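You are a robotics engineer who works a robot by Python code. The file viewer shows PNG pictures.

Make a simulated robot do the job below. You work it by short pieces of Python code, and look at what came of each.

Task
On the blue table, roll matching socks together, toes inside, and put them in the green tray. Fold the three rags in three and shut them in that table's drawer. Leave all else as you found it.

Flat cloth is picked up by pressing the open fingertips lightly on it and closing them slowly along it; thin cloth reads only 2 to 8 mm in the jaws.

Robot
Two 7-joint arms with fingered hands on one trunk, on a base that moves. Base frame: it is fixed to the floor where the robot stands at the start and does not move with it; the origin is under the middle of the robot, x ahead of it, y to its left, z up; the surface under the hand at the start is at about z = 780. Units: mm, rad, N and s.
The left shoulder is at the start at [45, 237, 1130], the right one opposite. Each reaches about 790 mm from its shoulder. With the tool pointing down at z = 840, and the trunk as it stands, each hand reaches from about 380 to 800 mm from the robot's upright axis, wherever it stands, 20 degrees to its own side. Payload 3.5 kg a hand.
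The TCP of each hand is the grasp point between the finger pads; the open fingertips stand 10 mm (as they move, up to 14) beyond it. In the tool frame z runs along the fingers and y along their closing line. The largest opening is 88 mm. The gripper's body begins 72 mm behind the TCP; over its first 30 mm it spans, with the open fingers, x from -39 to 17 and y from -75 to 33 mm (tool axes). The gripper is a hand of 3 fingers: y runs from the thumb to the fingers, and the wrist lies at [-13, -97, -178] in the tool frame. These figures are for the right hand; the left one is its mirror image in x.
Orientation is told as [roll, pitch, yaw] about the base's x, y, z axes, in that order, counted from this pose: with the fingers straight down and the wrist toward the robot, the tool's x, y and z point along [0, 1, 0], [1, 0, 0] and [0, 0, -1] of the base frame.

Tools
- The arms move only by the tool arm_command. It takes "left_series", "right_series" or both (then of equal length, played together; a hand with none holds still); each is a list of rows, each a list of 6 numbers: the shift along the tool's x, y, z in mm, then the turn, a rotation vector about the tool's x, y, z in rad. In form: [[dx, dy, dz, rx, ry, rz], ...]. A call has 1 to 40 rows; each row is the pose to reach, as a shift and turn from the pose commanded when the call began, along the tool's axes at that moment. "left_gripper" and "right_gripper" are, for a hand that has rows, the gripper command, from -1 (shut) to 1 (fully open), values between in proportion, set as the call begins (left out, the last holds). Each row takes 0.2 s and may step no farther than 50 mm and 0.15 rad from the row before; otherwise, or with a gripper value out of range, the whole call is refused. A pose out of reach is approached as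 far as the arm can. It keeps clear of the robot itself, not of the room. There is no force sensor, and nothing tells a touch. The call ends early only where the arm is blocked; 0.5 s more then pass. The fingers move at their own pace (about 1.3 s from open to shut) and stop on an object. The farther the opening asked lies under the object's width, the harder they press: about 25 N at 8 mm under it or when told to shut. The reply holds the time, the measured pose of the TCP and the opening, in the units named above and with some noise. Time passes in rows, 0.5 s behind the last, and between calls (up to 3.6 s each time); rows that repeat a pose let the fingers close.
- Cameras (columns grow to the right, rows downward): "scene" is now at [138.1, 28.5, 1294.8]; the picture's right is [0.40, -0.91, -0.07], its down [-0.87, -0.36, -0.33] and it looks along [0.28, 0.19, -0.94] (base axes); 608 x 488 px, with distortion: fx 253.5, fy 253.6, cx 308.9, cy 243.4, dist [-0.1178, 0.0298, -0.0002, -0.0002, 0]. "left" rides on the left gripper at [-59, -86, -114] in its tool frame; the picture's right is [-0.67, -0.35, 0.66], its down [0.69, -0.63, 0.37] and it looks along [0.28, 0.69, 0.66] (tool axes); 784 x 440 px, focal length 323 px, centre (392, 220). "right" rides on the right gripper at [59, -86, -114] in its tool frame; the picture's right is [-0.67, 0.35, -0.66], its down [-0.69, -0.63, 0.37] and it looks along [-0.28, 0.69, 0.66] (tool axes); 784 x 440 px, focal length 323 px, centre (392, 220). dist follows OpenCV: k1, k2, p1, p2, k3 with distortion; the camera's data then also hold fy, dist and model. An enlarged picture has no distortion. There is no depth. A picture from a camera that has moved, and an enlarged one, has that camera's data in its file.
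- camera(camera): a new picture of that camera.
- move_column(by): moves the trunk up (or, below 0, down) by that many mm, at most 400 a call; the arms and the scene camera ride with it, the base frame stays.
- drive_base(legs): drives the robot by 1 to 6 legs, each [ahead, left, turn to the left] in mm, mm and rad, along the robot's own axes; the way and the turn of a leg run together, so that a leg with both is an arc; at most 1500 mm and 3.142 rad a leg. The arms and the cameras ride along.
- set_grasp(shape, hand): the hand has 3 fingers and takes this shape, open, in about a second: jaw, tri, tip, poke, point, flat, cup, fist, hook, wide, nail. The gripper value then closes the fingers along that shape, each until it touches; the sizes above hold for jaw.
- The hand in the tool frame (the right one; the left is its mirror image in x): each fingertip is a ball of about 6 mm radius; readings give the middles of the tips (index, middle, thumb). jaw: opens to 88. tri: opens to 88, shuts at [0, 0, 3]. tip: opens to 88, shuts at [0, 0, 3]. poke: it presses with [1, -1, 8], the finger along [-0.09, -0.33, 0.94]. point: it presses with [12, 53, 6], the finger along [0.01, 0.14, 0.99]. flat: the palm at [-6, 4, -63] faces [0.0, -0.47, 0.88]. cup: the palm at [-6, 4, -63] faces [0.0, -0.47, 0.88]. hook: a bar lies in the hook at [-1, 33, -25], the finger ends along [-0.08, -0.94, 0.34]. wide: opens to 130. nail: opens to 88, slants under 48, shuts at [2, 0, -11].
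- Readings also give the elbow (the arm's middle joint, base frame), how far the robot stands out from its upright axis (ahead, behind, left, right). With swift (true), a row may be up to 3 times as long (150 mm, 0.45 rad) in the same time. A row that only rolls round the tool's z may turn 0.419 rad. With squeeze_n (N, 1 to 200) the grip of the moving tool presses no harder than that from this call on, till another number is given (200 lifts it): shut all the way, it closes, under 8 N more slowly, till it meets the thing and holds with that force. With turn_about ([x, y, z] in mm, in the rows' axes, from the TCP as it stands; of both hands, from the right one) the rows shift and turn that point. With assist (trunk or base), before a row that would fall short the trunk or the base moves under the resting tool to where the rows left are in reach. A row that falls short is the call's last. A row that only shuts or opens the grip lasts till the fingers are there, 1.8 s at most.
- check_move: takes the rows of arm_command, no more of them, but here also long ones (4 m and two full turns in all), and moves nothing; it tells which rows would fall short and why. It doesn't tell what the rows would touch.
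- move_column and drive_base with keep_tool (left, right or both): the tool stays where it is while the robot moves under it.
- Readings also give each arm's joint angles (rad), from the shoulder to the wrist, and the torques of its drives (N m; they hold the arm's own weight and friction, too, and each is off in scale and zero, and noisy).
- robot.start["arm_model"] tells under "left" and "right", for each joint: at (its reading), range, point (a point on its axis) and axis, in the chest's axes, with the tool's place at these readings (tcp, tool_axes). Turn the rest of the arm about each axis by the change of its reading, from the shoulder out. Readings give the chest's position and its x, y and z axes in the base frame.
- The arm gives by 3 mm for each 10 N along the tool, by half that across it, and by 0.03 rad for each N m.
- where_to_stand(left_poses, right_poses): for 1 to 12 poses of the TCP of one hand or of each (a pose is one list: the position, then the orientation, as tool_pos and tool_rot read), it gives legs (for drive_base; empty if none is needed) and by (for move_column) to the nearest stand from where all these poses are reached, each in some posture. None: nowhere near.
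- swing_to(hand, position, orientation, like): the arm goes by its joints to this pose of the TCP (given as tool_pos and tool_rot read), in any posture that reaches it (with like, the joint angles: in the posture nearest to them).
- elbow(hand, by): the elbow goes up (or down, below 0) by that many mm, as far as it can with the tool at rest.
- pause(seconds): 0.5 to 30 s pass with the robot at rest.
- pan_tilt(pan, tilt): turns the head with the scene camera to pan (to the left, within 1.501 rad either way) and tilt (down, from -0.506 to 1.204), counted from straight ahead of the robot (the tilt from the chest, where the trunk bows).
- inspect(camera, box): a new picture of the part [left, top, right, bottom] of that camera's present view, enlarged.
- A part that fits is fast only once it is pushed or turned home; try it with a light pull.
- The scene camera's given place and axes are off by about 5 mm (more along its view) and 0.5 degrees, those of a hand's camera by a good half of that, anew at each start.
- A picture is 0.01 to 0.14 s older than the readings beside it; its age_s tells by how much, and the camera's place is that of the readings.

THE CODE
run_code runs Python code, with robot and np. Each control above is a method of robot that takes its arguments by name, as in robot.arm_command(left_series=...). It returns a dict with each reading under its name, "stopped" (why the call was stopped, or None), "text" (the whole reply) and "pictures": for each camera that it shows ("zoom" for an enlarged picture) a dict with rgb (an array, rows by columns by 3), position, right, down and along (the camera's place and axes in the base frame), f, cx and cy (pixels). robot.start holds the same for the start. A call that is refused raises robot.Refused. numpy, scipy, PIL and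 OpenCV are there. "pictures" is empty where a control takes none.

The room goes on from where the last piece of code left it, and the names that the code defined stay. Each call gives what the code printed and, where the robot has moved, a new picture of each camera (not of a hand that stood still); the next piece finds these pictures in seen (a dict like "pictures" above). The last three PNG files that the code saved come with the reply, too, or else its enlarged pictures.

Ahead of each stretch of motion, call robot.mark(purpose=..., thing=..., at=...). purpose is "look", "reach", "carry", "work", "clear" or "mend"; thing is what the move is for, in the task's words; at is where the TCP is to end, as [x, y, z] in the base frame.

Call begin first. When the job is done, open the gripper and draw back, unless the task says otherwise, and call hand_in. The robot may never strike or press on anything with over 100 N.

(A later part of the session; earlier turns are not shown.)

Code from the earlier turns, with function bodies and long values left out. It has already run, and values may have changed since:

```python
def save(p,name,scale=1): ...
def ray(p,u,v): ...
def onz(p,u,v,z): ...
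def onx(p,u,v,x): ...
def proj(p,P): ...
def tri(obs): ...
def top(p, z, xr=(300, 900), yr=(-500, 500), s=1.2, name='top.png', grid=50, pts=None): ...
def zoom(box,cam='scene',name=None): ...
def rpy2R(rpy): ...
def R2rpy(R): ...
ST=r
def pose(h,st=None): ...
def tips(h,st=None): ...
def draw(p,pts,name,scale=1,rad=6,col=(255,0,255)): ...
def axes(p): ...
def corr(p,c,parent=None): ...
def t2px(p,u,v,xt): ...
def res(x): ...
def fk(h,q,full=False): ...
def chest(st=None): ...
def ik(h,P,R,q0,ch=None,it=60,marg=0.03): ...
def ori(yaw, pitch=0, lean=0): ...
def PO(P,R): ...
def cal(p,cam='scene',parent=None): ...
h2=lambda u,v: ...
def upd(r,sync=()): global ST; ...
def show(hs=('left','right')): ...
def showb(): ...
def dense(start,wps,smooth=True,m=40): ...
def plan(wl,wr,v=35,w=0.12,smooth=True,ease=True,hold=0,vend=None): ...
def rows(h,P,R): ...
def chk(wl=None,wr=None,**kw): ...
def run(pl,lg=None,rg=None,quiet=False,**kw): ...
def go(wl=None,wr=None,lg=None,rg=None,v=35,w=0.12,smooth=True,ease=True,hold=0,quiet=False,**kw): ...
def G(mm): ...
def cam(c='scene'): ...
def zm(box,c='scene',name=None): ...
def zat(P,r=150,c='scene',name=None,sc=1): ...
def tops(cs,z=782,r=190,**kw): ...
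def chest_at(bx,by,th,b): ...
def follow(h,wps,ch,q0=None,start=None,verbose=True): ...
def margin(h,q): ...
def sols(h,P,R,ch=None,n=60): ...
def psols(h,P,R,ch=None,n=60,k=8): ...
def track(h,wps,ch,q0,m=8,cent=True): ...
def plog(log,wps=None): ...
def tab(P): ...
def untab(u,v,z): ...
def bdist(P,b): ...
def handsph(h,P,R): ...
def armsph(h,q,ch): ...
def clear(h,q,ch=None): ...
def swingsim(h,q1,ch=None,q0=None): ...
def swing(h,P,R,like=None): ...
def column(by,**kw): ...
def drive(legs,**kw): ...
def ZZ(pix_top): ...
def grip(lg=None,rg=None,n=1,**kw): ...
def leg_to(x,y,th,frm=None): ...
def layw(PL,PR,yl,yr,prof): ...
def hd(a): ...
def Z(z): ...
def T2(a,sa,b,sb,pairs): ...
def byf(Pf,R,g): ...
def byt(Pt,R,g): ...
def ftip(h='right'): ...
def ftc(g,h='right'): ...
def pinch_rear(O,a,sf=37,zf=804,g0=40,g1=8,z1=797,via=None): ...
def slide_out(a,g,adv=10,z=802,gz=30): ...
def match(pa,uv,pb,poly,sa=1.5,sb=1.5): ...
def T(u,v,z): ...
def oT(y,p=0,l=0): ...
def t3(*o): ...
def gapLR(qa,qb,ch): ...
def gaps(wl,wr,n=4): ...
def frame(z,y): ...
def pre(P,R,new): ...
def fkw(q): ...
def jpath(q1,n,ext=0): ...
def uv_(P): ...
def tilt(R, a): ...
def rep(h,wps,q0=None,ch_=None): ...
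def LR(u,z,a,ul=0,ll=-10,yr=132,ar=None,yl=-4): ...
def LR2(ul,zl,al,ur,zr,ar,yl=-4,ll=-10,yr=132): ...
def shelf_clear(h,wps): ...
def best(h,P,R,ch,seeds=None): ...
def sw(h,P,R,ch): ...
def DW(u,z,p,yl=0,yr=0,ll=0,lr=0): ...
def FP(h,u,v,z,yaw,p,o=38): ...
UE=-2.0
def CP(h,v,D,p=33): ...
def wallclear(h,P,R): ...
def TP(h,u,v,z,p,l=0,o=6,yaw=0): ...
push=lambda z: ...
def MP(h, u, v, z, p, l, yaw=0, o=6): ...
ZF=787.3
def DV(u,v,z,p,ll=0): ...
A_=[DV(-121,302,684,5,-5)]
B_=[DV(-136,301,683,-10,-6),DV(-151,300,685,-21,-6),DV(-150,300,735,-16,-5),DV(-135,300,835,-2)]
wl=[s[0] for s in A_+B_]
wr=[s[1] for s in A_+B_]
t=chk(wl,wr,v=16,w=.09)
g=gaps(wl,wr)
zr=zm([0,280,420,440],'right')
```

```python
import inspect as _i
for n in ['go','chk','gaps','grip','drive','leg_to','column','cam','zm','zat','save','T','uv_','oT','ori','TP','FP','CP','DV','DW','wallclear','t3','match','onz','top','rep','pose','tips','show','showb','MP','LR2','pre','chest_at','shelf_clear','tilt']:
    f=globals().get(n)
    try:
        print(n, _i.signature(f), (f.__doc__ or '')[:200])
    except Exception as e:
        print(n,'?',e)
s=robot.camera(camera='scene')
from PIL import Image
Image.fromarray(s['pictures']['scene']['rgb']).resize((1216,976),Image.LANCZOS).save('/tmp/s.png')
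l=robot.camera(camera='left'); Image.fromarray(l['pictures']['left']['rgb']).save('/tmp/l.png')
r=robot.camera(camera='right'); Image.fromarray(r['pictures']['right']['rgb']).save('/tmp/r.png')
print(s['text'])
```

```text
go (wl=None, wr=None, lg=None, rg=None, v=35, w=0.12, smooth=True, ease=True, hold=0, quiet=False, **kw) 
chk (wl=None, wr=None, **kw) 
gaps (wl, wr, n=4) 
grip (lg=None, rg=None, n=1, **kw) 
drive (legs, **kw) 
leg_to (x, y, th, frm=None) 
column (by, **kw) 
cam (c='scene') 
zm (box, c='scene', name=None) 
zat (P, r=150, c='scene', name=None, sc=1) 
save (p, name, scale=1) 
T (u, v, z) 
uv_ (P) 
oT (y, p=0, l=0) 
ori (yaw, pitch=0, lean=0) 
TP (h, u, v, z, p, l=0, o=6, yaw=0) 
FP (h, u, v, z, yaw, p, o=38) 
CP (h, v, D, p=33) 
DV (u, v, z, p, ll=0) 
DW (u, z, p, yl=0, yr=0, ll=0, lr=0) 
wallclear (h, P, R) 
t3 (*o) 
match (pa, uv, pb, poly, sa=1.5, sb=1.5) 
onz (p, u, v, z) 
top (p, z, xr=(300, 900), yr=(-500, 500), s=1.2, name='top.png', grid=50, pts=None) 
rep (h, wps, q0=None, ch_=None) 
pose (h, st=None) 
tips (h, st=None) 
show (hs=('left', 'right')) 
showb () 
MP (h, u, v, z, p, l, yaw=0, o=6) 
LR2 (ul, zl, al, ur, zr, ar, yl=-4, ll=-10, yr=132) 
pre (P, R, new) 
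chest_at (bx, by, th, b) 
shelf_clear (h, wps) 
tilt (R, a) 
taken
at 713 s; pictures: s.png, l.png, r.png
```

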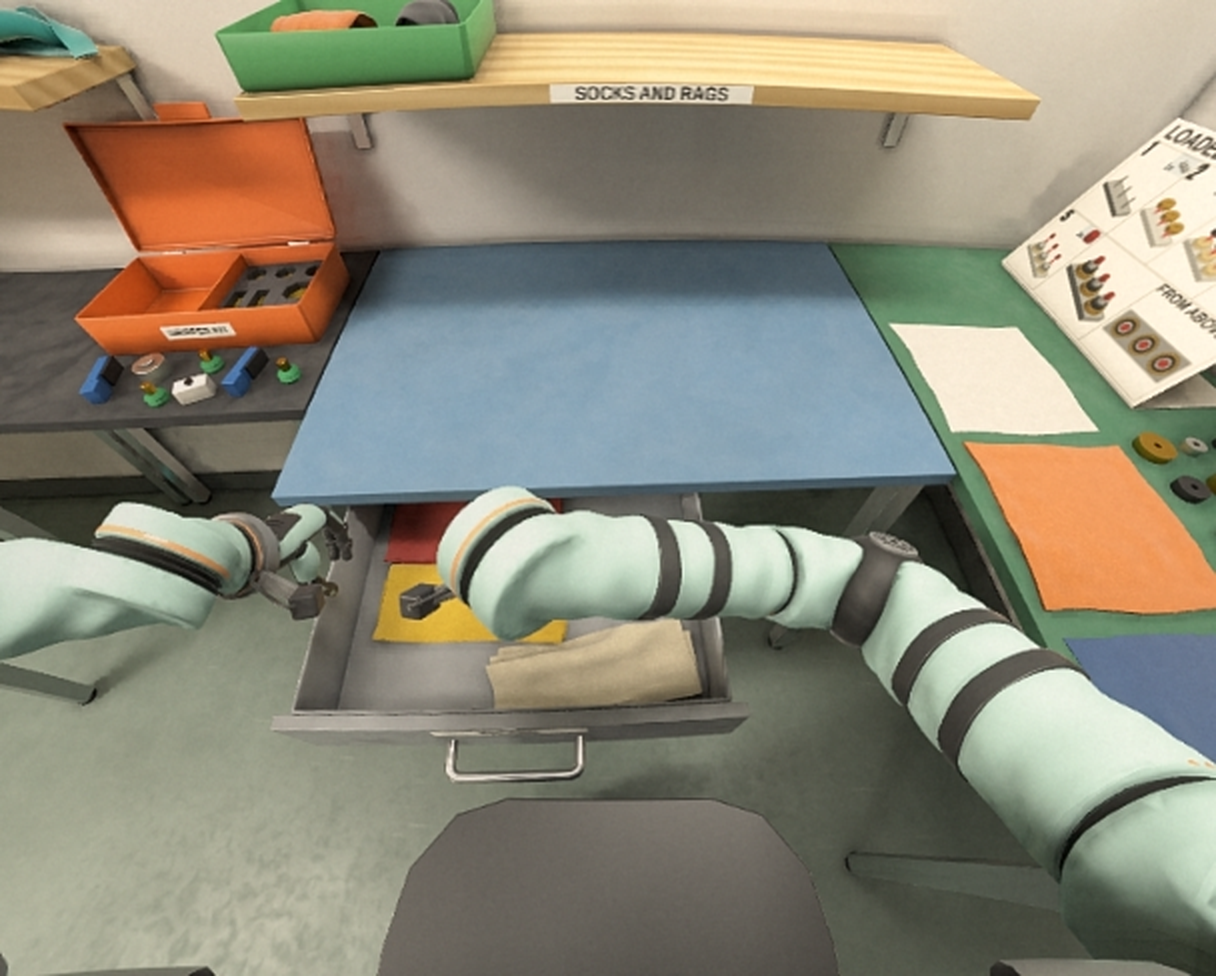

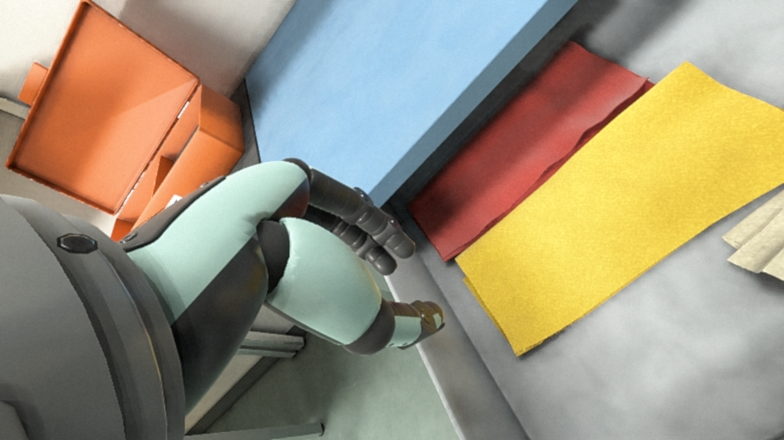

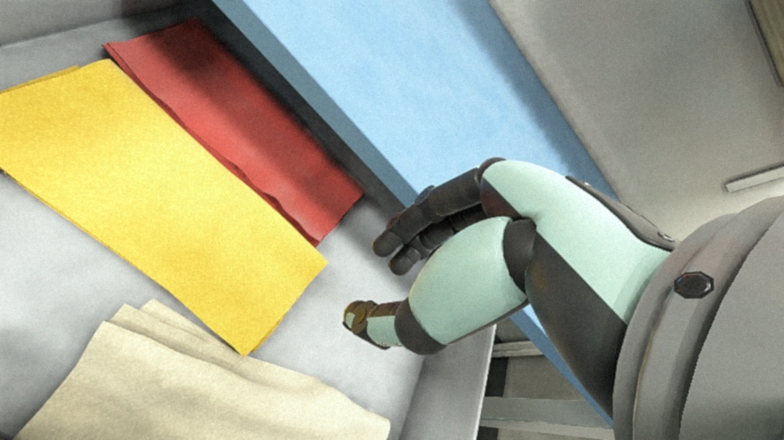

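```python
a=robot.inspect(camera='scene',box=[230,290,370,370])
Image.fromarray(a['pictures']['zoom']['rgb']).save('/tmp/a.png')
b=robot.inspect(camera='right',box=[0,270,410,440])
Image.fromarray(b['pictures']['zoom']['rgb']).save('/tmp/b.png')
c=robot.inspect(camera='left',box=[690,170,784,300])
Image.fromarray(c['pictures']['zoom']['rgb']).save('/tmp/c.png')
```

```text
at 713 s; pictures: a.png, b.png, c.png
```

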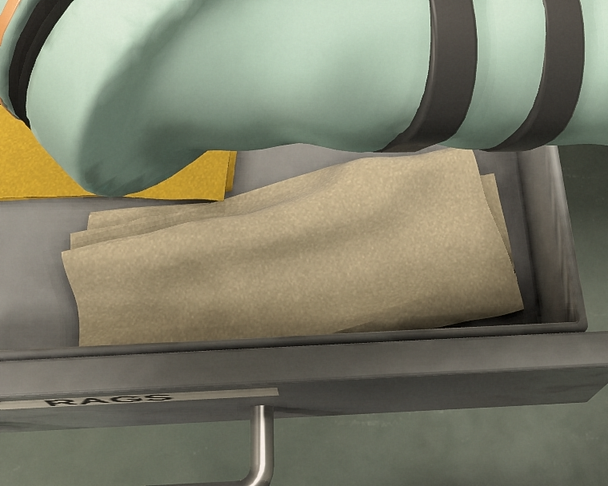

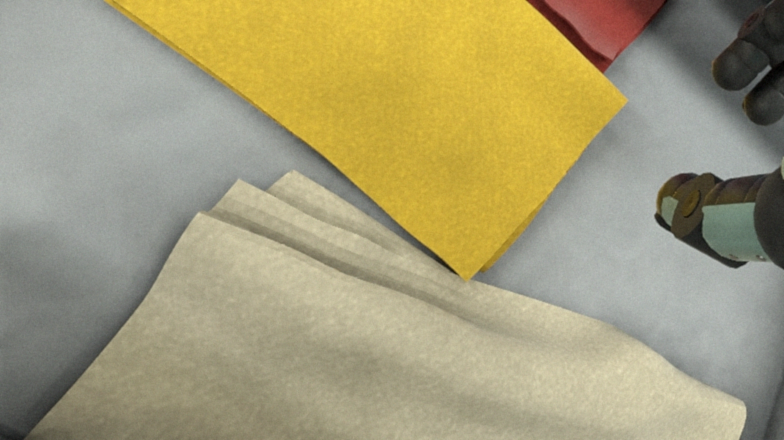

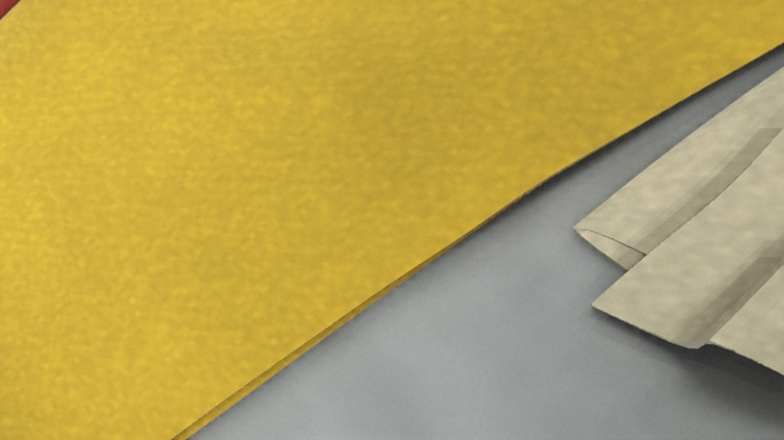

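```python
import linecache
for f in (go,TP,FP,CP,DV,DW,MP,LR2,wallclear): print(f.__name__, f.__code__.co_filename)
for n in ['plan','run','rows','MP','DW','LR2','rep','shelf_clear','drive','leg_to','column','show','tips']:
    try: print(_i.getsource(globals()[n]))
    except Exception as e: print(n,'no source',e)
print(G(38) if callable(G) else G, UE, ZF)
```

```text
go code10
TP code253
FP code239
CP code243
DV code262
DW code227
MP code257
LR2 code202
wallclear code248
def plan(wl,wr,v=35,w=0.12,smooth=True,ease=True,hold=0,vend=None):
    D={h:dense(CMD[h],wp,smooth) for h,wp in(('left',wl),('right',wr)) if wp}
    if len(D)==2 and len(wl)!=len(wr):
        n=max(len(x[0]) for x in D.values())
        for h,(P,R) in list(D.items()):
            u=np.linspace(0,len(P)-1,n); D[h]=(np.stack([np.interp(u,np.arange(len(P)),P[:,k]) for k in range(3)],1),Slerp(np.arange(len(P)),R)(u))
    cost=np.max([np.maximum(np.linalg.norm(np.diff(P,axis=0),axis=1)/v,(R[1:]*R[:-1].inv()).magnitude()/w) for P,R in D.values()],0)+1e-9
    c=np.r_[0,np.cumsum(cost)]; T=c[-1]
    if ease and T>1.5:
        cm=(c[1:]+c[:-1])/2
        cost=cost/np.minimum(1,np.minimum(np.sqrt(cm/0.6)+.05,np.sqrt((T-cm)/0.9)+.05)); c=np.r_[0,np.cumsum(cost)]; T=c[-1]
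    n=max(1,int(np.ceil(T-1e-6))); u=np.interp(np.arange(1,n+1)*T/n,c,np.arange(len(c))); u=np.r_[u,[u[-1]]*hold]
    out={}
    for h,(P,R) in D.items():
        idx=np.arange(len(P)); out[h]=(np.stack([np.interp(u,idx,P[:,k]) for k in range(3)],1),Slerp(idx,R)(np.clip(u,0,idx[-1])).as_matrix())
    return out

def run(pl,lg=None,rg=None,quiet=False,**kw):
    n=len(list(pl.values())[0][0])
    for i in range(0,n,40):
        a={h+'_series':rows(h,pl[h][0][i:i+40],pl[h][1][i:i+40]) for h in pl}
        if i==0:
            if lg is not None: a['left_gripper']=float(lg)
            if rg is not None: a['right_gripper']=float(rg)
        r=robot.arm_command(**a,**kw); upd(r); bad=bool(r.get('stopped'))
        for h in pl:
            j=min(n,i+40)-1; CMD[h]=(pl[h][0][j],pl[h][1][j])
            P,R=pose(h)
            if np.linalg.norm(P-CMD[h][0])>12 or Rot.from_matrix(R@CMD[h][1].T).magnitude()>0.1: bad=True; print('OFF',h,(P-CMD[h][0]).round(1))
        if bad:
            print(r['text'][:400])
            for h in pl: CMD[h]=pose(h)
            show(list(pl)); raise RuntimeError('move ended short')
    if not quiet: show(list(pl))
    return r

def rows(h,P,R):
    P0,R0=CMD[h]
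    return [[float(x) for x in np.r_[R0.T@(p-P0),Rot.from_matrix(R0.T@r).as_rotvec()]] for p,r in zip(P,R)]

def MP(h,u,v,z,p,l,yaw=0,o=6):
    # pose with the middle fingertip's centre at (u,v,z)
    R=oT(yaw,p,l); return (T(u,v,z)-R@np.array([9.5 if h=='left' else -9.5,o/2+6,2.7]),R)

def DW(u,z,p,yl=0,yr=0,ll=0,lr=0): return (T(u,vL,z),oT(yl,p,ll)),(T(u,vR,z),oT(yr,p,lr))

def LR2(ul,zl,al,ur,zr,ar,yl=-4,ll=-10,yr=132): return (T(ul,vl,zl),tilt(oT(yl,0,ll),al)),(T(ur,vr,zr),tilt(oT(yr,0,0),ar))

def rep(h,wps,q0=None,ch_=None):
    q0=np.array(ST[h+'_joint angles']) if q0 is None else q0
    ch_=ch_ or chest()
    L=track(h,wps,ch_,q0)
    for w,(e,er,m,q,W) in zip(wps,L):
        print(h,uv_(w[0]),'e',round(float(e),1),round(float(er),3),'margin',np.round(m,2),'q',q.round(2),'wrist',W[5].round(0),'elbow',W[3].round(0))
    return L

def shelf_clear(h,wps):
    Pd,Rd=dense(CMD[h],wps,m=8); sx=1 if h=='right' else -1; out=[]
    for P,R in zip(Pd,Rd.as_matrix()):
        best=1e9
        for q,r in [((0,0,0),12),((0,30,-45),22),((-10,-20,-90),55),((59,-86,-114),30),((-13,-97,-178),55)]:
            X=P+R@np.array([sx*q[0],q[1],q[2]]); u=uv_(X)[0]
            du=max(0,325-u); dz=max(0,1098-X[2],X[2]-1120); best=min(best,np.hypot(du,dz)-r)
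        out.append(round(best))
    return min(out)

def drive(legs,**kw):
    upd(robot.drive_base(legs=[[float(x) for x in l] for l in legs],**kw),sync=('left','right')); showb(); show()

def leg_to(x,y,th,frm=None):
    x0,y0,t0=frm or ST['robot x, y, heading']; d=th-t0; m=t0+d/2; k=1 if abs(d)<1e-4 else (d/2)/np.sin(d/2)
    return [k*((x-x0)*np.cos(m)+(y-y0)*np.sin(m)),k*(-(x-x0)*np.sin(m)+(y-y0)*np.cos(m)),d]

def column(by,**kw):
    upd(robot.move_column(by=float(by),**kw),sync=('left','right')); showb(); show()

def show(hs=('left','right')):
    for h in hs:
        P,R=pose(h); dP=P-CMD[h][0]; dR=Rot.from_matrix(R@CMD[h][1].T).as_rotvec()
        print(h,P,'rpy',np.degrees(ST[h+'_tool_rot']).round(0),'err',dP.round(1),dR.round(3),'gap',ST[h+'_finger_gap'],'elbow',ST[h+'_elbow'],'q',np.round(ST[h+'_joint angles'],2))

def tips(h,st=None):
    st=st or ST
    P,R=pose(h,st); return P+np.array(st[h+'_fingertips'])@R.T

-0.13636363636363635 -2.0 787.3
at 713 s; pictures: none, as the robot has not moved
```

```python
def WW(u,z,p,vl=150,vr=-52,du=0): return (T(u,vl,z),oT(0,p)),(T(u+du,vr,z),oT(0,p))
seq=[WW(-170,740,-10),WW(-187,679,-16,du=50),WW(-160,780,-5,du=20),WW(-135,880,5),WW(-135,960,12),WW(-190,820,0),WW(-245,765,-8),WW(-200,750,-15),WW(-155,700,-18),WW(-150,676,-10)]
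for bx in (-320,-360):
    print('base',bx)
    ch2=chest_at(bx,5,0.003,-26)
    La=rep('left',[s[0] for s in seq],None,ch2); Lb=rep('right',[s[1] for s in seq],None,ch2)
    print([round(gapLR(a[3],b[3],ch2)) for a,b in zip(La,Lb)])
    cl=[(T(-313+d,140,690.5)+5*oT(0,p)[:,2],oT(0,p)) for d,p in ((0,25),(140,33),(279,38))]
    rep('left',cl,La[-1][3],ch2)
print([wallclear('left',*s[0]) for s in seq]); print([wallclear('right',*s[1]) for s in seq])
print({k:v for k,v in ST.items() if 'stand' in k or 'out' in k or 'column' in k or 'trunk' in k})
```

```text
base -320
left [-170.  150.  740.] e 0.0 0.0 margin 0.53 q [ 1.    0.84 -1.1   1.98  1.13 -1.71  1.88] wrist [ 91. 145. 932.] elbow [-17. 411. 955.]
left [-187.  150.  679.] e 0.1 0.0 margin 0.66 q [ 1.09  0.83 -1.35  1.85  1.1  -1.47  1.88] wrist [ 94. 146. 877.] elbow [ -3. 401. 966.]
left [-160.  150.  780.] e 0.1 0.0 margin 0.44 q [ 1.23  0.95 -1.29  2.07  1.15 -1.65  2.03] wrist [ 84. 145. 965.] elbow [   8.  417. 1017.]
left [-135.  150.  880.] e 0.2 0.0 margin 0.33 q [ 1.37  1.03 -1.19  2.19  1.25 -1.79  2.1 ] wrist [  78.  145. 1049.] elbow [  14.  424. 1065.]
left [-135.  150.  960.] e 0.1 0.0 margin 0.24 q [ 1.51  1.09 -1.13  2.28  1.38 -1.91  2.17] wrist [  59.  144. 1114.] elbow [  13.  428. 1108.]
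left [-190.  150.  820.] e 0.0 0.0 margin 0.24 q [ 1.26  1.   -1.28  2.28  1.18 -1.84  2.22] wrist [ 39. 143. 998.] elbow [   5.  426. 1031.]
left [-245.  150.  765.] e 0.1 0.0 margin 0.21 q [ 1.13  0.95 -1.33  2.3   1.16 -1.85  2.27] wrist [  9. 142. 955.] elbow [ -8. 426. 994.]
left [-200.  150.  750.] e 0.1 0.001 margin 0.45 q [ 1.15  0.92 -1.26  2.06  1.27 -1.67  2.  ] wrist [ 78. 145. 947.] elbow [ -0. 417. 996.]
left [-155.  150.  700.] e 0.1 0.0 margin 0.76 q [ 1.13  0.81 -1.27  1.75  1.23 -1.49  1.75] wrist [133. 148. 899.] elbow [  6. 394. 973.]
left [-150.  150.  676.] e 0.1 0.0 margin 0.75 q [ 1.13  0.81 -1.38  1.77  0.98 -1.38  1.87] wrist [111. 146. 868.] elbow [  4. 393. 969.]
right [-170.  -52.  740.] e 0.0 0.0 margin 0.64 q [ 1.19  0.73 -1.26  1.88  1.15 -1.64  1.9 ] wrist [102. -82. 932.] elbow [  24. -355.  974.]
right [-137.  -52.  679.] e 0.2 0.001 margin 0.98 q [ 1.23  0.62 -1.38  1.53  1.18 -1.37  1.68] wrist [155. -79. 877.] elbow [  35. -324.  969.]
right [-140.  -52.  780.] e 0.1 0.0 margin 0.63 q [ 1.34  0.77 -1.34  1.88  1.17 -1.58  1.94] wrist [115. -81. 966.] elbow [  41. -354. 1018.]
right [-135.  -52.  880.] e 0.1 0.0 margin 0.44 q [ 1.47  0.86 -1.26  2.08  1.25 -1.77  2.08] wrist [  89.  -82. 1049.] elbow [  46. -366. 1066.]
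right [-135.  -52.  960.] e 0.1 0.0 margin 0.35 q [ 1.61  0.92 -1.2   2.17  1.36 -1.89  2.15] wrist [  70.  -83. 1114.] elbow [  46. -370. 1111.]
right [-190.  -52.  820.] e 0.0 0.0 margin 0.34 q [ 1.37  0.84 -1.35  2.17  1.19 -1.81  2.21] wrist [ 49. -84. 998.] elbow [  38. -369. 1034.]
right [-245.  -52.  765.] e 0.1 0.0 margin 0.31 q [ 1.25  0.8  -1.4   2.2   1.18 -1.83  2.25] wrist [ 20. -86. 955.] elbow [  26. -370.  997.]
right [-200.  -52.  750.] e 0.1 0.001 margin 0.56 q [ 1.26  0.77 -1.33  1.95  1.29 -1.66  1.98] wrist [ 89. -82. 947.] elbow [  31. -360.  996.]
right [-155.  -52.  700.] e 0.2 0.0 margin 0.88 q [ 1.23  0.66 -1.33  1.64  1.26 -1.48  1.73] wrist [144. -80. 899.] elbow [  33. -334.  974.]
right [-150.  -52.  676.] e 0.1 0.0 margin 0.86 q [ 1.23  0.66 -1.45  1.65  1.02 -1.36  1.85] wrist [122. -81. 868.] elbow [  32. -334.  970.]
[32, 46, 34, 32, 32, 32, 32, 32, 32, 32]
left [-311.  140.  686.] e 0.0 0.0 margin 0.27 q [ 0.8   0.69 -1.76  2.2   0.24 -2.28  2.73] wrist [-147.  124.  806.] elbow [-70. 391. 880.]
left [-170.  140.  686.] e 0.0 0.0 margin 0.26 q [ 1.1   0.7  -1.81  1.9   0.22 -1.93  2.74] wrist [-22. 130. 783.] elbow [ -1. 370. 939.]
left [-31. 140. 687.] e 0.0 0.0 margin 0.35 q [ 1.23  0.61 -1.78  1.43  0.08 -1.47  2.65] wrist [109. 136. 767.] elbow [ 28. 334. 959.]
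base -360
left [-170.  150.  740.] e 0.0 0.0 margin 0.69 q [ 1.05  0.8  -1.08  1.82  1.14 -1.64  1.76] wrist [ 91. 145. 932.] elbow [-45. 397. 959.]
left [-187.  150.  679.] e 0.1 0.0 margin 0.82 q [ 1.12  0.78 -1.31  1.69  1.14 -1.41  1.75] wrist [ 94. 146. 877.] elbow [-33. 387. 967.]
left [-160.  150.  780.] e 0.1 0.0 margin 0.6 q [ 1.26  0.91 -1.26  1.91  1.16 -1.56  1.9 ] wrist [ 84. 145. 966.] elbow [ -24.  406. 1017.]
left [-135.  150.  880.] e 0.1 0.0 margin 0.49 q [ 1.39  0.99 -1.18  2.03  1.22 -1.69  1.96] wrist [  78.  145. 1049.] elbow [ -19.  415. 1063.]
left [-135.  150.  960.] e 0.1 0.0 margin 0.39 q [ 1.51  1.05 -1.12  2.12  1.32 -1.81  2.02] wrist [  59.  144. 1114.] elbow [ -21.  420. 1102.]
left [-190.  150.  820.] e 0.0 0.0 margin 0.38 q [ 1.28  0.97 -1.25  2.13  1.17 -1.73  2.08] wrist [ 39. 143. 998.] elbow [ -29.  420. 1033.]
left [-245.  150.  765.] e 0.1 0.0 margin 0.34 q [ 1.17  0.94 -1.3   2.17  1.16 -1.74  2.13] wrist [  9. 142. 955.] elbow [ -40.  421. 1002.]
left [-200.  150.  750.] e 0.1 0.001 margin 0.61 q [ 1.2   0.89 -1.26  1.91  1.29 -1.59  1.87] wrist [ 78. 145. 947.] elbow [ -30.  406. 1001.]
left [-155.  150.  700.] e 0.2 0.0 margin 0.94 q [ 1.17  0.76 -1.25  1.58  1.27 -1.43  1.62] wrist [133. 148. 899.] elbow [-23. 376. 976.]
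left [-150.  150.  676.] e 0.1 0.0 margin 0.91 q [ 1.16  0.76 -1.35  1.6   1.03 -1.3   1.74] wrist [111. 146. 868.] elbow [-26. 377. 970.]
right [-170.  -52.  740.] e 0.0 0.0 margin 0.8 q [ 1.2   0.69 -1.22  1.72  1.16 -1.57  1.76] wrist [102. -82. 932.] elbow [ -10. -343.  974.]
right [-137.  -52.  679.] e 0.0 0.0 margin 0.96 q [ 1.25  0.56 -1.33  1.34  1.22 -1.3   1.52] wrist [155. -79. 877.] elbow [   1. -304.  969.]
right [-140.  -52.  780.] e 0.1 0.0 margin 0.8 q [ 1.36  0.73 -1.31  1.72  1.18 -1.5   1.79] wrist [115. -81. 966.] elbow [   6. -342. 1017.]
right [-135.  -52.  880.] e 0.1 0.0 margin 0.6 q [ 1.47  0.83 -1.24  1.92  1.22 -1.66  1.93] wrist [  89.  -82. 1049.] elbow [   9. -358. 1063.]
right [-135.  -52.  960.] e 0.1 0.0 margin 0.5 q [ 1.59  0.9  -1.18  2.02  1.3  -1.78  1.99] wrist [  70.  -83. 1114.] elbow [   9. -364. 1103.]
right [-190.  -52.  820.] e 0.0 0.0 margin 0.48 q [ 1.37  0.83 -1.31  2.03  1.17 -1.7   2.05] wrist [ 49. -84. 998.] elbow [   0. -365. 1033.]
right [-245.  -52.  765.] e 0.1 0.0 margin 0.44 q [ 1.27  0.8  -1.36  2.07  1.18 -1.72  2.1 ] wrist [ 20. -86. 955.] elbow [ -11. -367. 1001.]
right [-200.  -52.  750.] e 0.1 0.001 margin 0.71 q [ 1.29  0.74 -1.31  1.8   1.31 -1.58  1.84] wrist [ 89. -82. 947.] elbow [  -3. -350. 1000.]
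right [-155.  -52.  700.] e 0.2 0.0 margin 1.01 q [ 1.26  0.61 -1.3   1.45  1.29 -1.41  1.57] wrist [144. -80. 899.] elbow [   0. -317.  975.]
right [-150.  -52.  676.] e 0.1 0.0 margin 1.01 q [ 1.25  0.61 -1.41  1.48  1.05 -1.28  1.69] wrist [122. -81. 868.] elbow [  -3. -319.  971.]
[32, 46, 34, 32, 32, 32, 32, 32, 32, 32]
left [-311.  140.  686.] e 0.0 0.0 margin 0.34 q [ 0.87  0.72 -1.71  2.15  0.25 -2.14  2.66] wrist [-148.  124.  806.] elbow [-92. 391. 896.]
left [-170.  140.  686.] e 0.0 0.0 margin 0.31 q [ 1.16  0.69 -1.79  1.8   0.21 -1.78  2.69] wrist [-22. 130. 783.] elbow [-29. 363. 951.]
left [-31. 140. 687.] e 0.0 0.0 margin 0.4 q [ 1.26  0.55 -1.77  1.25  0.04 -1.3   2.61] wrist [109. 136. 767.] elbow [ -6. 316. 959.]
[(57, 'thumb'), (21, 'body'), (89, 'thumb'), (179, 'thumb'), (248, 'thumb'), (113, 'thumb'), (67, 'thumb'), (57, 'thumb'), (61, 'thumb'), (37, 'cam')]
[(39, 'knuckle'), (6, 'body2'), (81, 'knuckle'), (175, 'thumb'), (247, 'thumb'), (113, 'thumb'), (64, 'knuckle'), (44, 'knuckle'), (12, 'body2'), (6, 'body2')]
{"left joints allow a turn about the tool's z of": [0.698, 0.0], "right joints allow a turn about the tool's z of": [0.0, -3.316], 'trunk travel left (down, up)': [-175.0, 279.0], 'stands out': [460.0, 260.0, 600.0, 300.0]}
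at 713 s; pictures: none, as the robot has not moved
```

```python
robot.mark(purpose='mend',thing='white rag',at=[float(x) for x in T(-187,150,680)])
t0=ST['time']
drive([leg_to(-350,5.6,0.003)]); print('dt',ST['time']-t0)
hL=(T(-180,152,728),oT(0,-14)); hR=(T(-140,-48,728),oT(0,-8))
wl=[(T(-215,215,805),oT(0,-8)),hL]; wr=[(T(-195,10,805),oT(0,-5)),hR]
c_=[wallclear('left',*w) for w in wl]+[wallclear('right',*w) for w in wr]; print(c_)
t=chk(wl,wr,v=28); g=gaps(wl,wr); print(g)
if 'short' not in t and min(g[0])>5 and min(c_)[0]>8:
    go(wl,wr,lg=G(34),rg=G(40),v=28)
    pl=cam('left'); pr=cam('right')
    zl=zm([330,170,700,440],'left'); save(zl,'zl.png',1.5)
    zr=zm([84,170,454,440],'right'); save(zr,'zr.png',1.5)
    z1=zat([150,40,670],150,'scene','z1.png',1.5)
```

```text
base [-348.2, 8.6, 0.004] chest [-312.5, 7.4, 1094.3] 12.0 travel [-175.0, 280.0] out [460.0, 250.0, 600.0, 300.0] head [0.0, 0.749] t 714.6
left [ 49.4 286.9 834.5] rpy [-0.  2.  3.] err [0. 0. 0.] [0. 0. 0.] gap 26.7 elbow [-181.0, 536.0, 1093.0] q [ 0.7   1.59 -0.8   2.52  1.08 -1.38  1.8 ]
right [ 59.7  81.7 834.6] rpy [0. 2. 3.] err [0. 0. 0.] [0. 0. 0.] gap 28.1 elbow [-10.0, -206.0, 920.0] q [ 1.15  0.19 -1.06  1.95  1.4  -2.59  2.49]
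dt 1.8999999999999773
[(105, 'thumb'), (45, 'thumb'), (102, 'thumb'), (34, 'knuckle')]
10 rows: every row is in reach
left fingertips at the last pose, as now bent (base frame): [[164.0, 134.0, 721.0], [163.0, 147.0, 721.0], [126.0, 137.0, 731.0]]
right fingertips at the last pose, as now bent (base frame): [[213.0, -54.0, 723.0], [214.0, -68.0, 722.0], [175.0, -61.0, 729.0]]
([36, 36, 36, 36, 36, 35, 35, 35, 34], [206, 206, 206, 206, 206, 205, 204, 204, 204])
left [145.9 137.8 728.7] rpy [ 0. 14.  3.] err [-0.1  0.4  0.7] [ 0.002 -0.005  0.001] gap 34.3 elbow [-43.0, 401.0, 950.0] q [ 1.    0.8  -1.05  1.86  1.19 -1.69  1.78]
right [195.3 -60.1 728.5] rpy [-0.  8.  3.] err [-0.1  0.4  0.5] [-0.003 -0.007  0.004] gap 39.9 elbow [-29.0, -322.0, 915.0] q [ 1.    0.54 -0.94  1.64  1.   -1.68  1.58]
at 718 s; pictures: scene, right, left, zl.png, zr.png, z1.png
```

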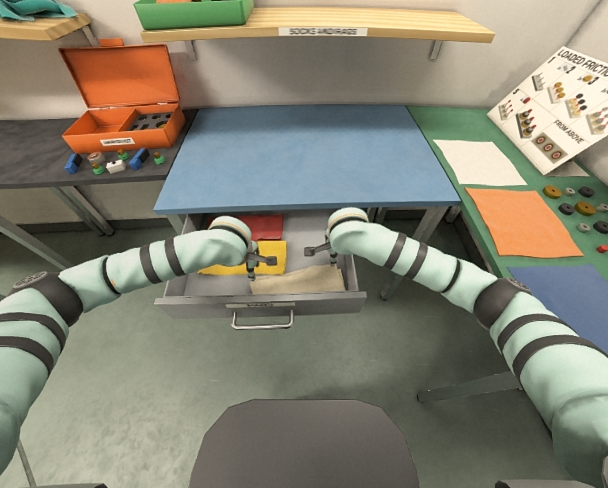

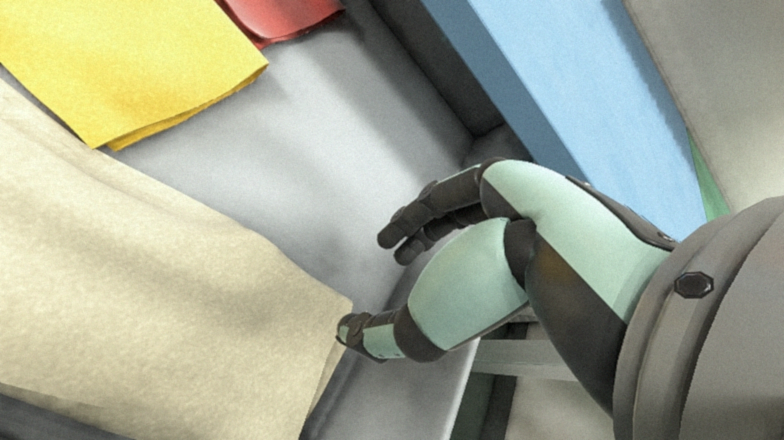

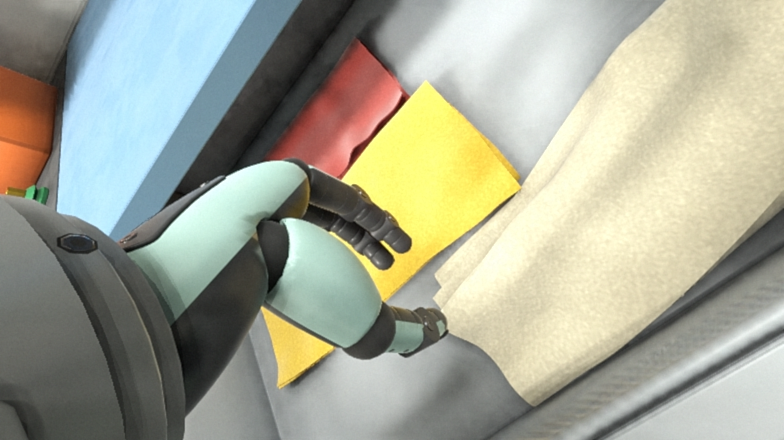

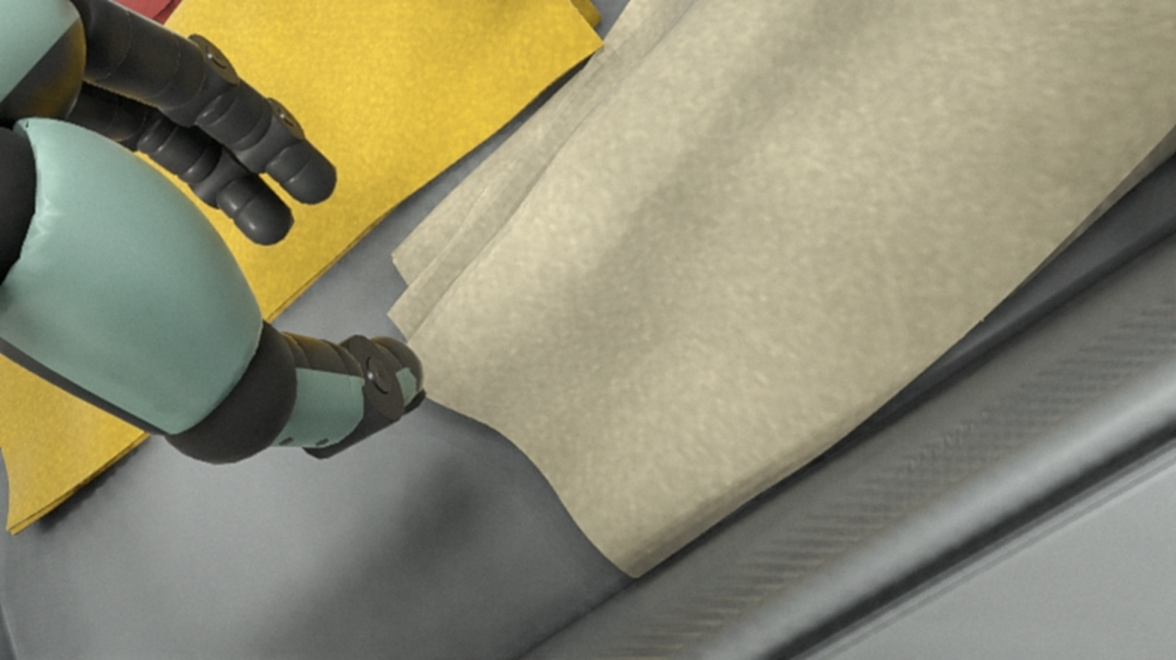

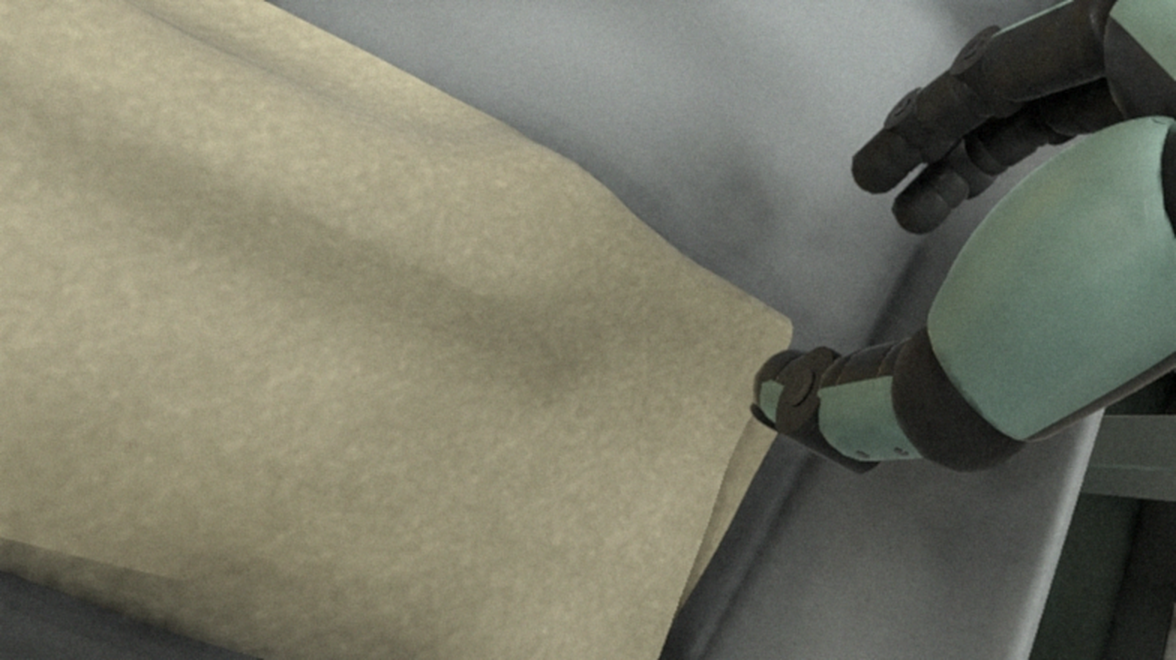

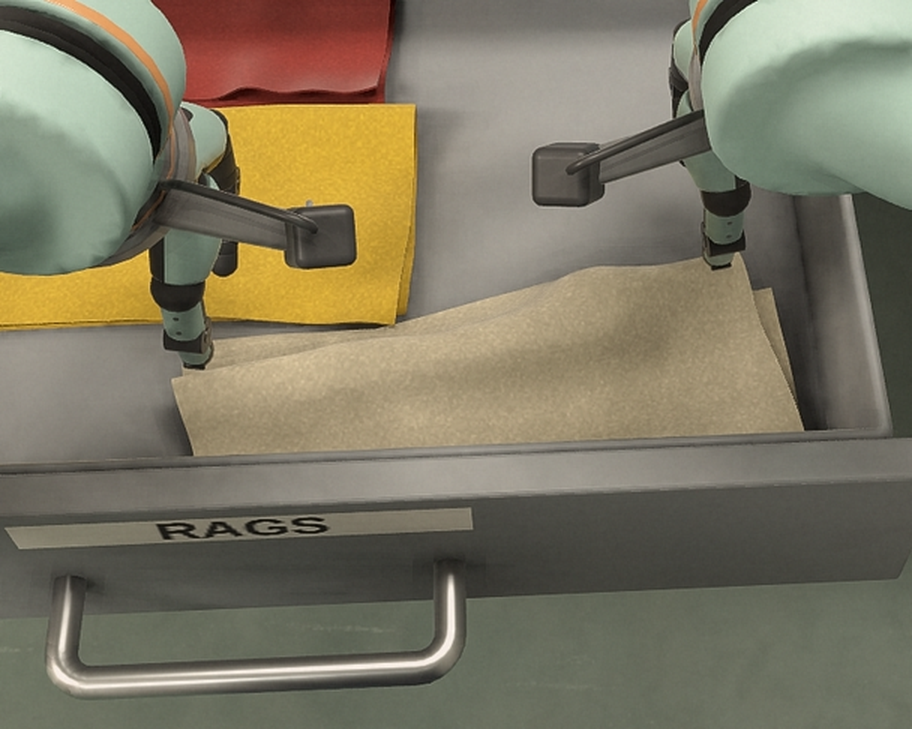

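```python
A0,B0,C0=a['pictures']['zoom'],b['pictures']['zoom'],c['pictures']['zoom']
def TT(n,*o):
    P,e=tri(list(o)); print(n,uv_(P),np.round(e,1)); return P
s=1.5
TT('left pleat crest',(A0,62,250),(B0,196,214),(z1,172/s,378/s))
TT('left hem',(A0,70,234),(B0,238,180),(C0,593,305),(zl,388/s,315/s))
TT('left lower crest',(A0,88,213),(B0,292,171),(C0,575,228),(zl,392/s,260/s))
TT('left valley',(C0,697,347),(B0,213,210))
TT('right corner',(z1,741/s,252/s),(zr,793/s,322/s),(B0,746,402))
TT('right peak',(z1,590/s,268/s),(zr,575/s,165/s),(pl,620,45),(B0,605,320))
TT('right dip',(z1,660/s,266/s),(zr,690/s,265/s),(B0,680,372))
print('front-left',uv_(onz(zl,637/s,577/s,667)))
print('lower right corner',uv_(onz(z1,771/s,290/s,667)))
top([pl],670,xr=(60,260),yr=(-130,200),s=3.2,grid=20,name='t1.png'); top([pr],670,xr=(60,260),yr=(-130,200),s=3.2,grid=20,name='t2.png')
q=zm([190,210,370,400],'right'); save(q,'q.png',1.5)
```

```text
left pleat crest [-192.  173.  688.] [4.5 1.4 3.6]
left hem [-176.  175.  667.] [5.1 2.2 0.8 2.4]
left lower crest [-164.  165.  667.] [5.5 2.7 1.  2.7]
left valley [-188.  171.  671.] [1.9 1.9]
right corner [-132.  -68.  669.] [0.7 1.1 0.4]
right peak [-131.   -0.  652.] [ 3.8  1.2 10.4 14.3]
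right dip [-134.  -35.  659.] [2.5 4.2 3.5]
front-left [-252.  159.  667.]
lower right corner [-151.  -79.  667.]
at 718 s; pictures: t1.png, t2.png, q.png
```

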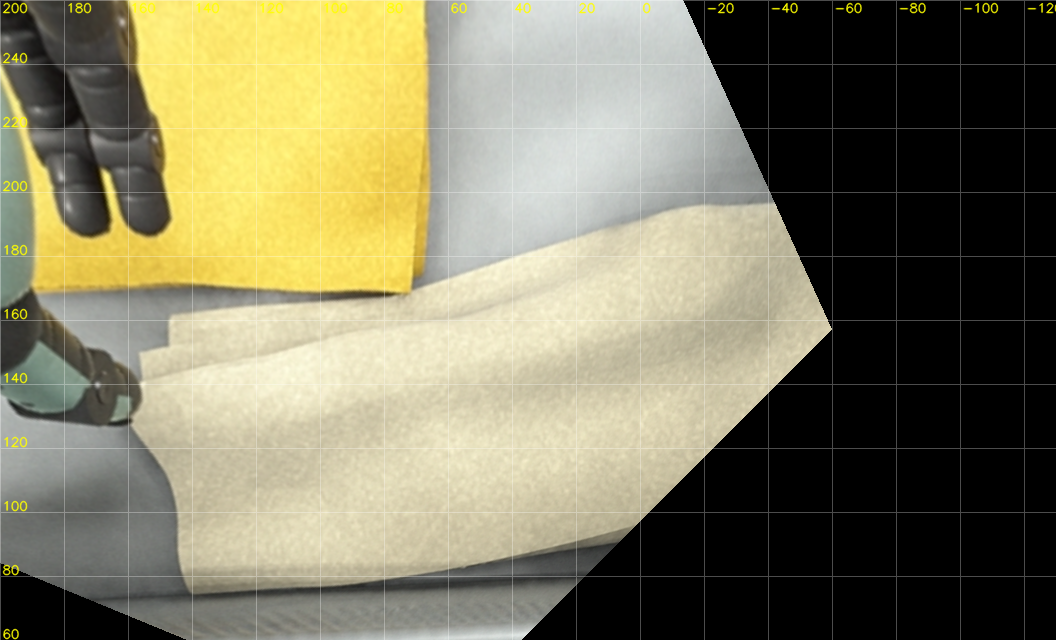

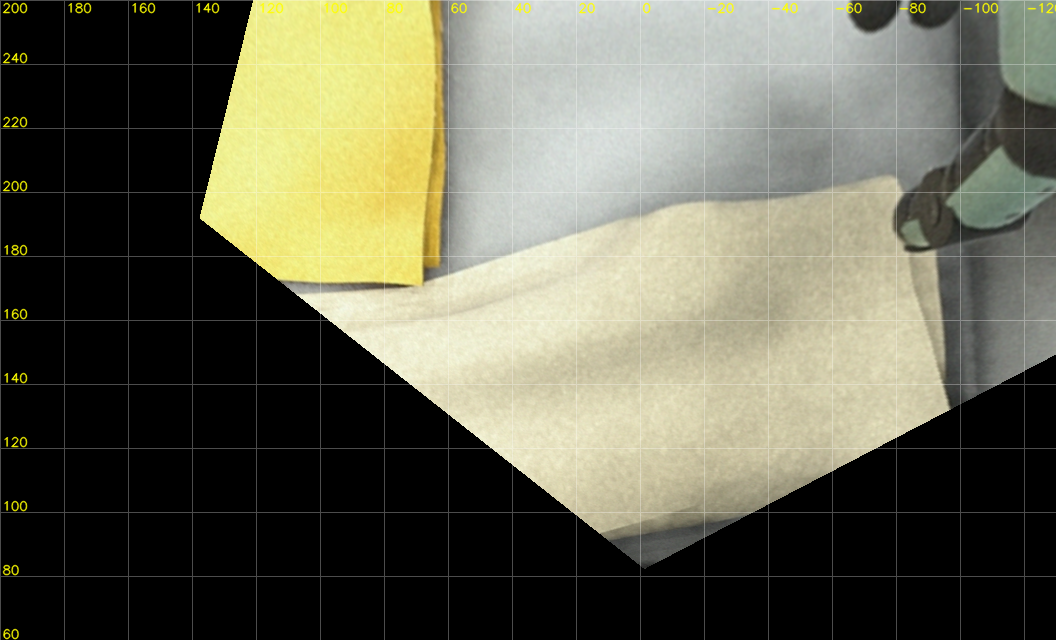

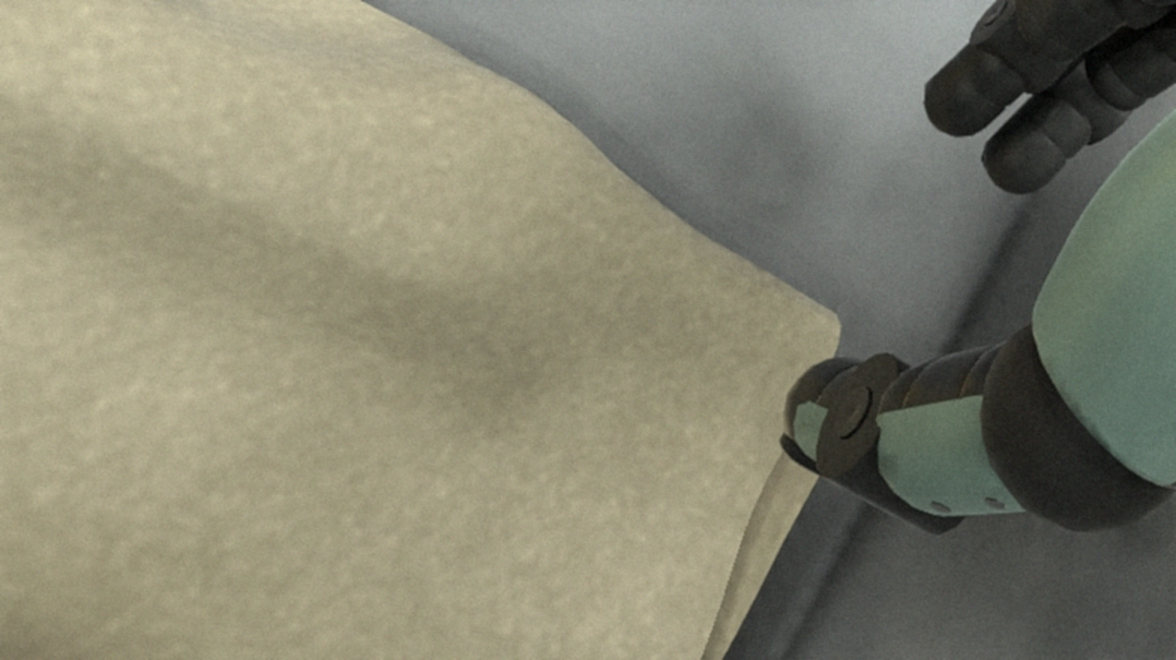

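```python
gL=(T(-187,153,681.5),oT(0,-11)); gR=(T(-134,-48,671.4),oT(0,-2.5))
wl=[(gL[0]+[0,0,18],gL[1]),gL]; wr=[(gR[0]+[0,0,22],gR[1]),gR]
c_=[wallclear('left',*w) for w in wl]+[wallclear('right',*w) for w in wr]; print(c_)
t=chk(wl,wr,v=12); g=gaps(wl,wr); print(g)
if 'short' not in t and min(g[0])>5 and min(c_)[0]>6:
    robot.mark(purpose='mend',thing='white rag',at=[float(x) for x in gL[0]])
    go(wl,wr,lg=G(27),rg=G(34),v=12)
    for h in ('left','right'): print([uv_(t_).tolist() for t_ in tips(h)],tips(h)[:,2].round(1))
    zl=zm([320,190,560,400],'left'); save(zl,'zl.png',1.5)
    zr=zm([224,190,464,400],'right'); save(zr,'zr.png',1.5)
    z1=zat([160,40,670],150,'scene','z1.png',1.5)
```

```text
[(23, 'thumb'), (15, 'body'), (19, 'body2'), (10, 'body')]
6 rows: every row is in reach
left fingertips at the last pose, as now bent (base frame): [[161.0, 134.0, 674.0], [160.0, 148.0, 674.0], [115.0, 137.0, 684.0]]
right fingertips at the last pose, as now bent (base frame): [[227.0, -53.0, 668.0], [227.0, -67.0, 668.0], [174.0, -61.0, 671.0]]
([38, 40, 40], [207, 208, 208])
left [138.4 138.3 682.3] rpy [ 0. 11.  3.] err [-0.6  0.3  0.8] [-0.     0.003 -0.   ] gap 26.1 elbow [-60.0, 398.0, 925.0] q [ 0.92  0.76 -1.09  1.81  0.99 -1.57  1.75]
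right [200.7 -59.5 673.3] rpy [-0.  3.  3.] err [-0.7  0.8  1.9] [-0.002  0.005  0.005] gap 35.0 elbow [-46.0, -315.0, 893.0] q [ 0.92  0.5  -1.01  1.53  0.74 -1.45  1.54]
[[-170.0, 148.0, 676.0], [-170.0, 161.0, 676.0], [-208.0, 153.0, 683.0]] [675.6 676.2 683. ]
[[-111.0, -43.0, 669.0], [-111.0, -57.0, 670.0], [-158.0, -47.0, 672.0]] [669.3 669.6 672.1]
at 719 s; pictures: scene, right, left, zl.png, zr.png, z1.png
```

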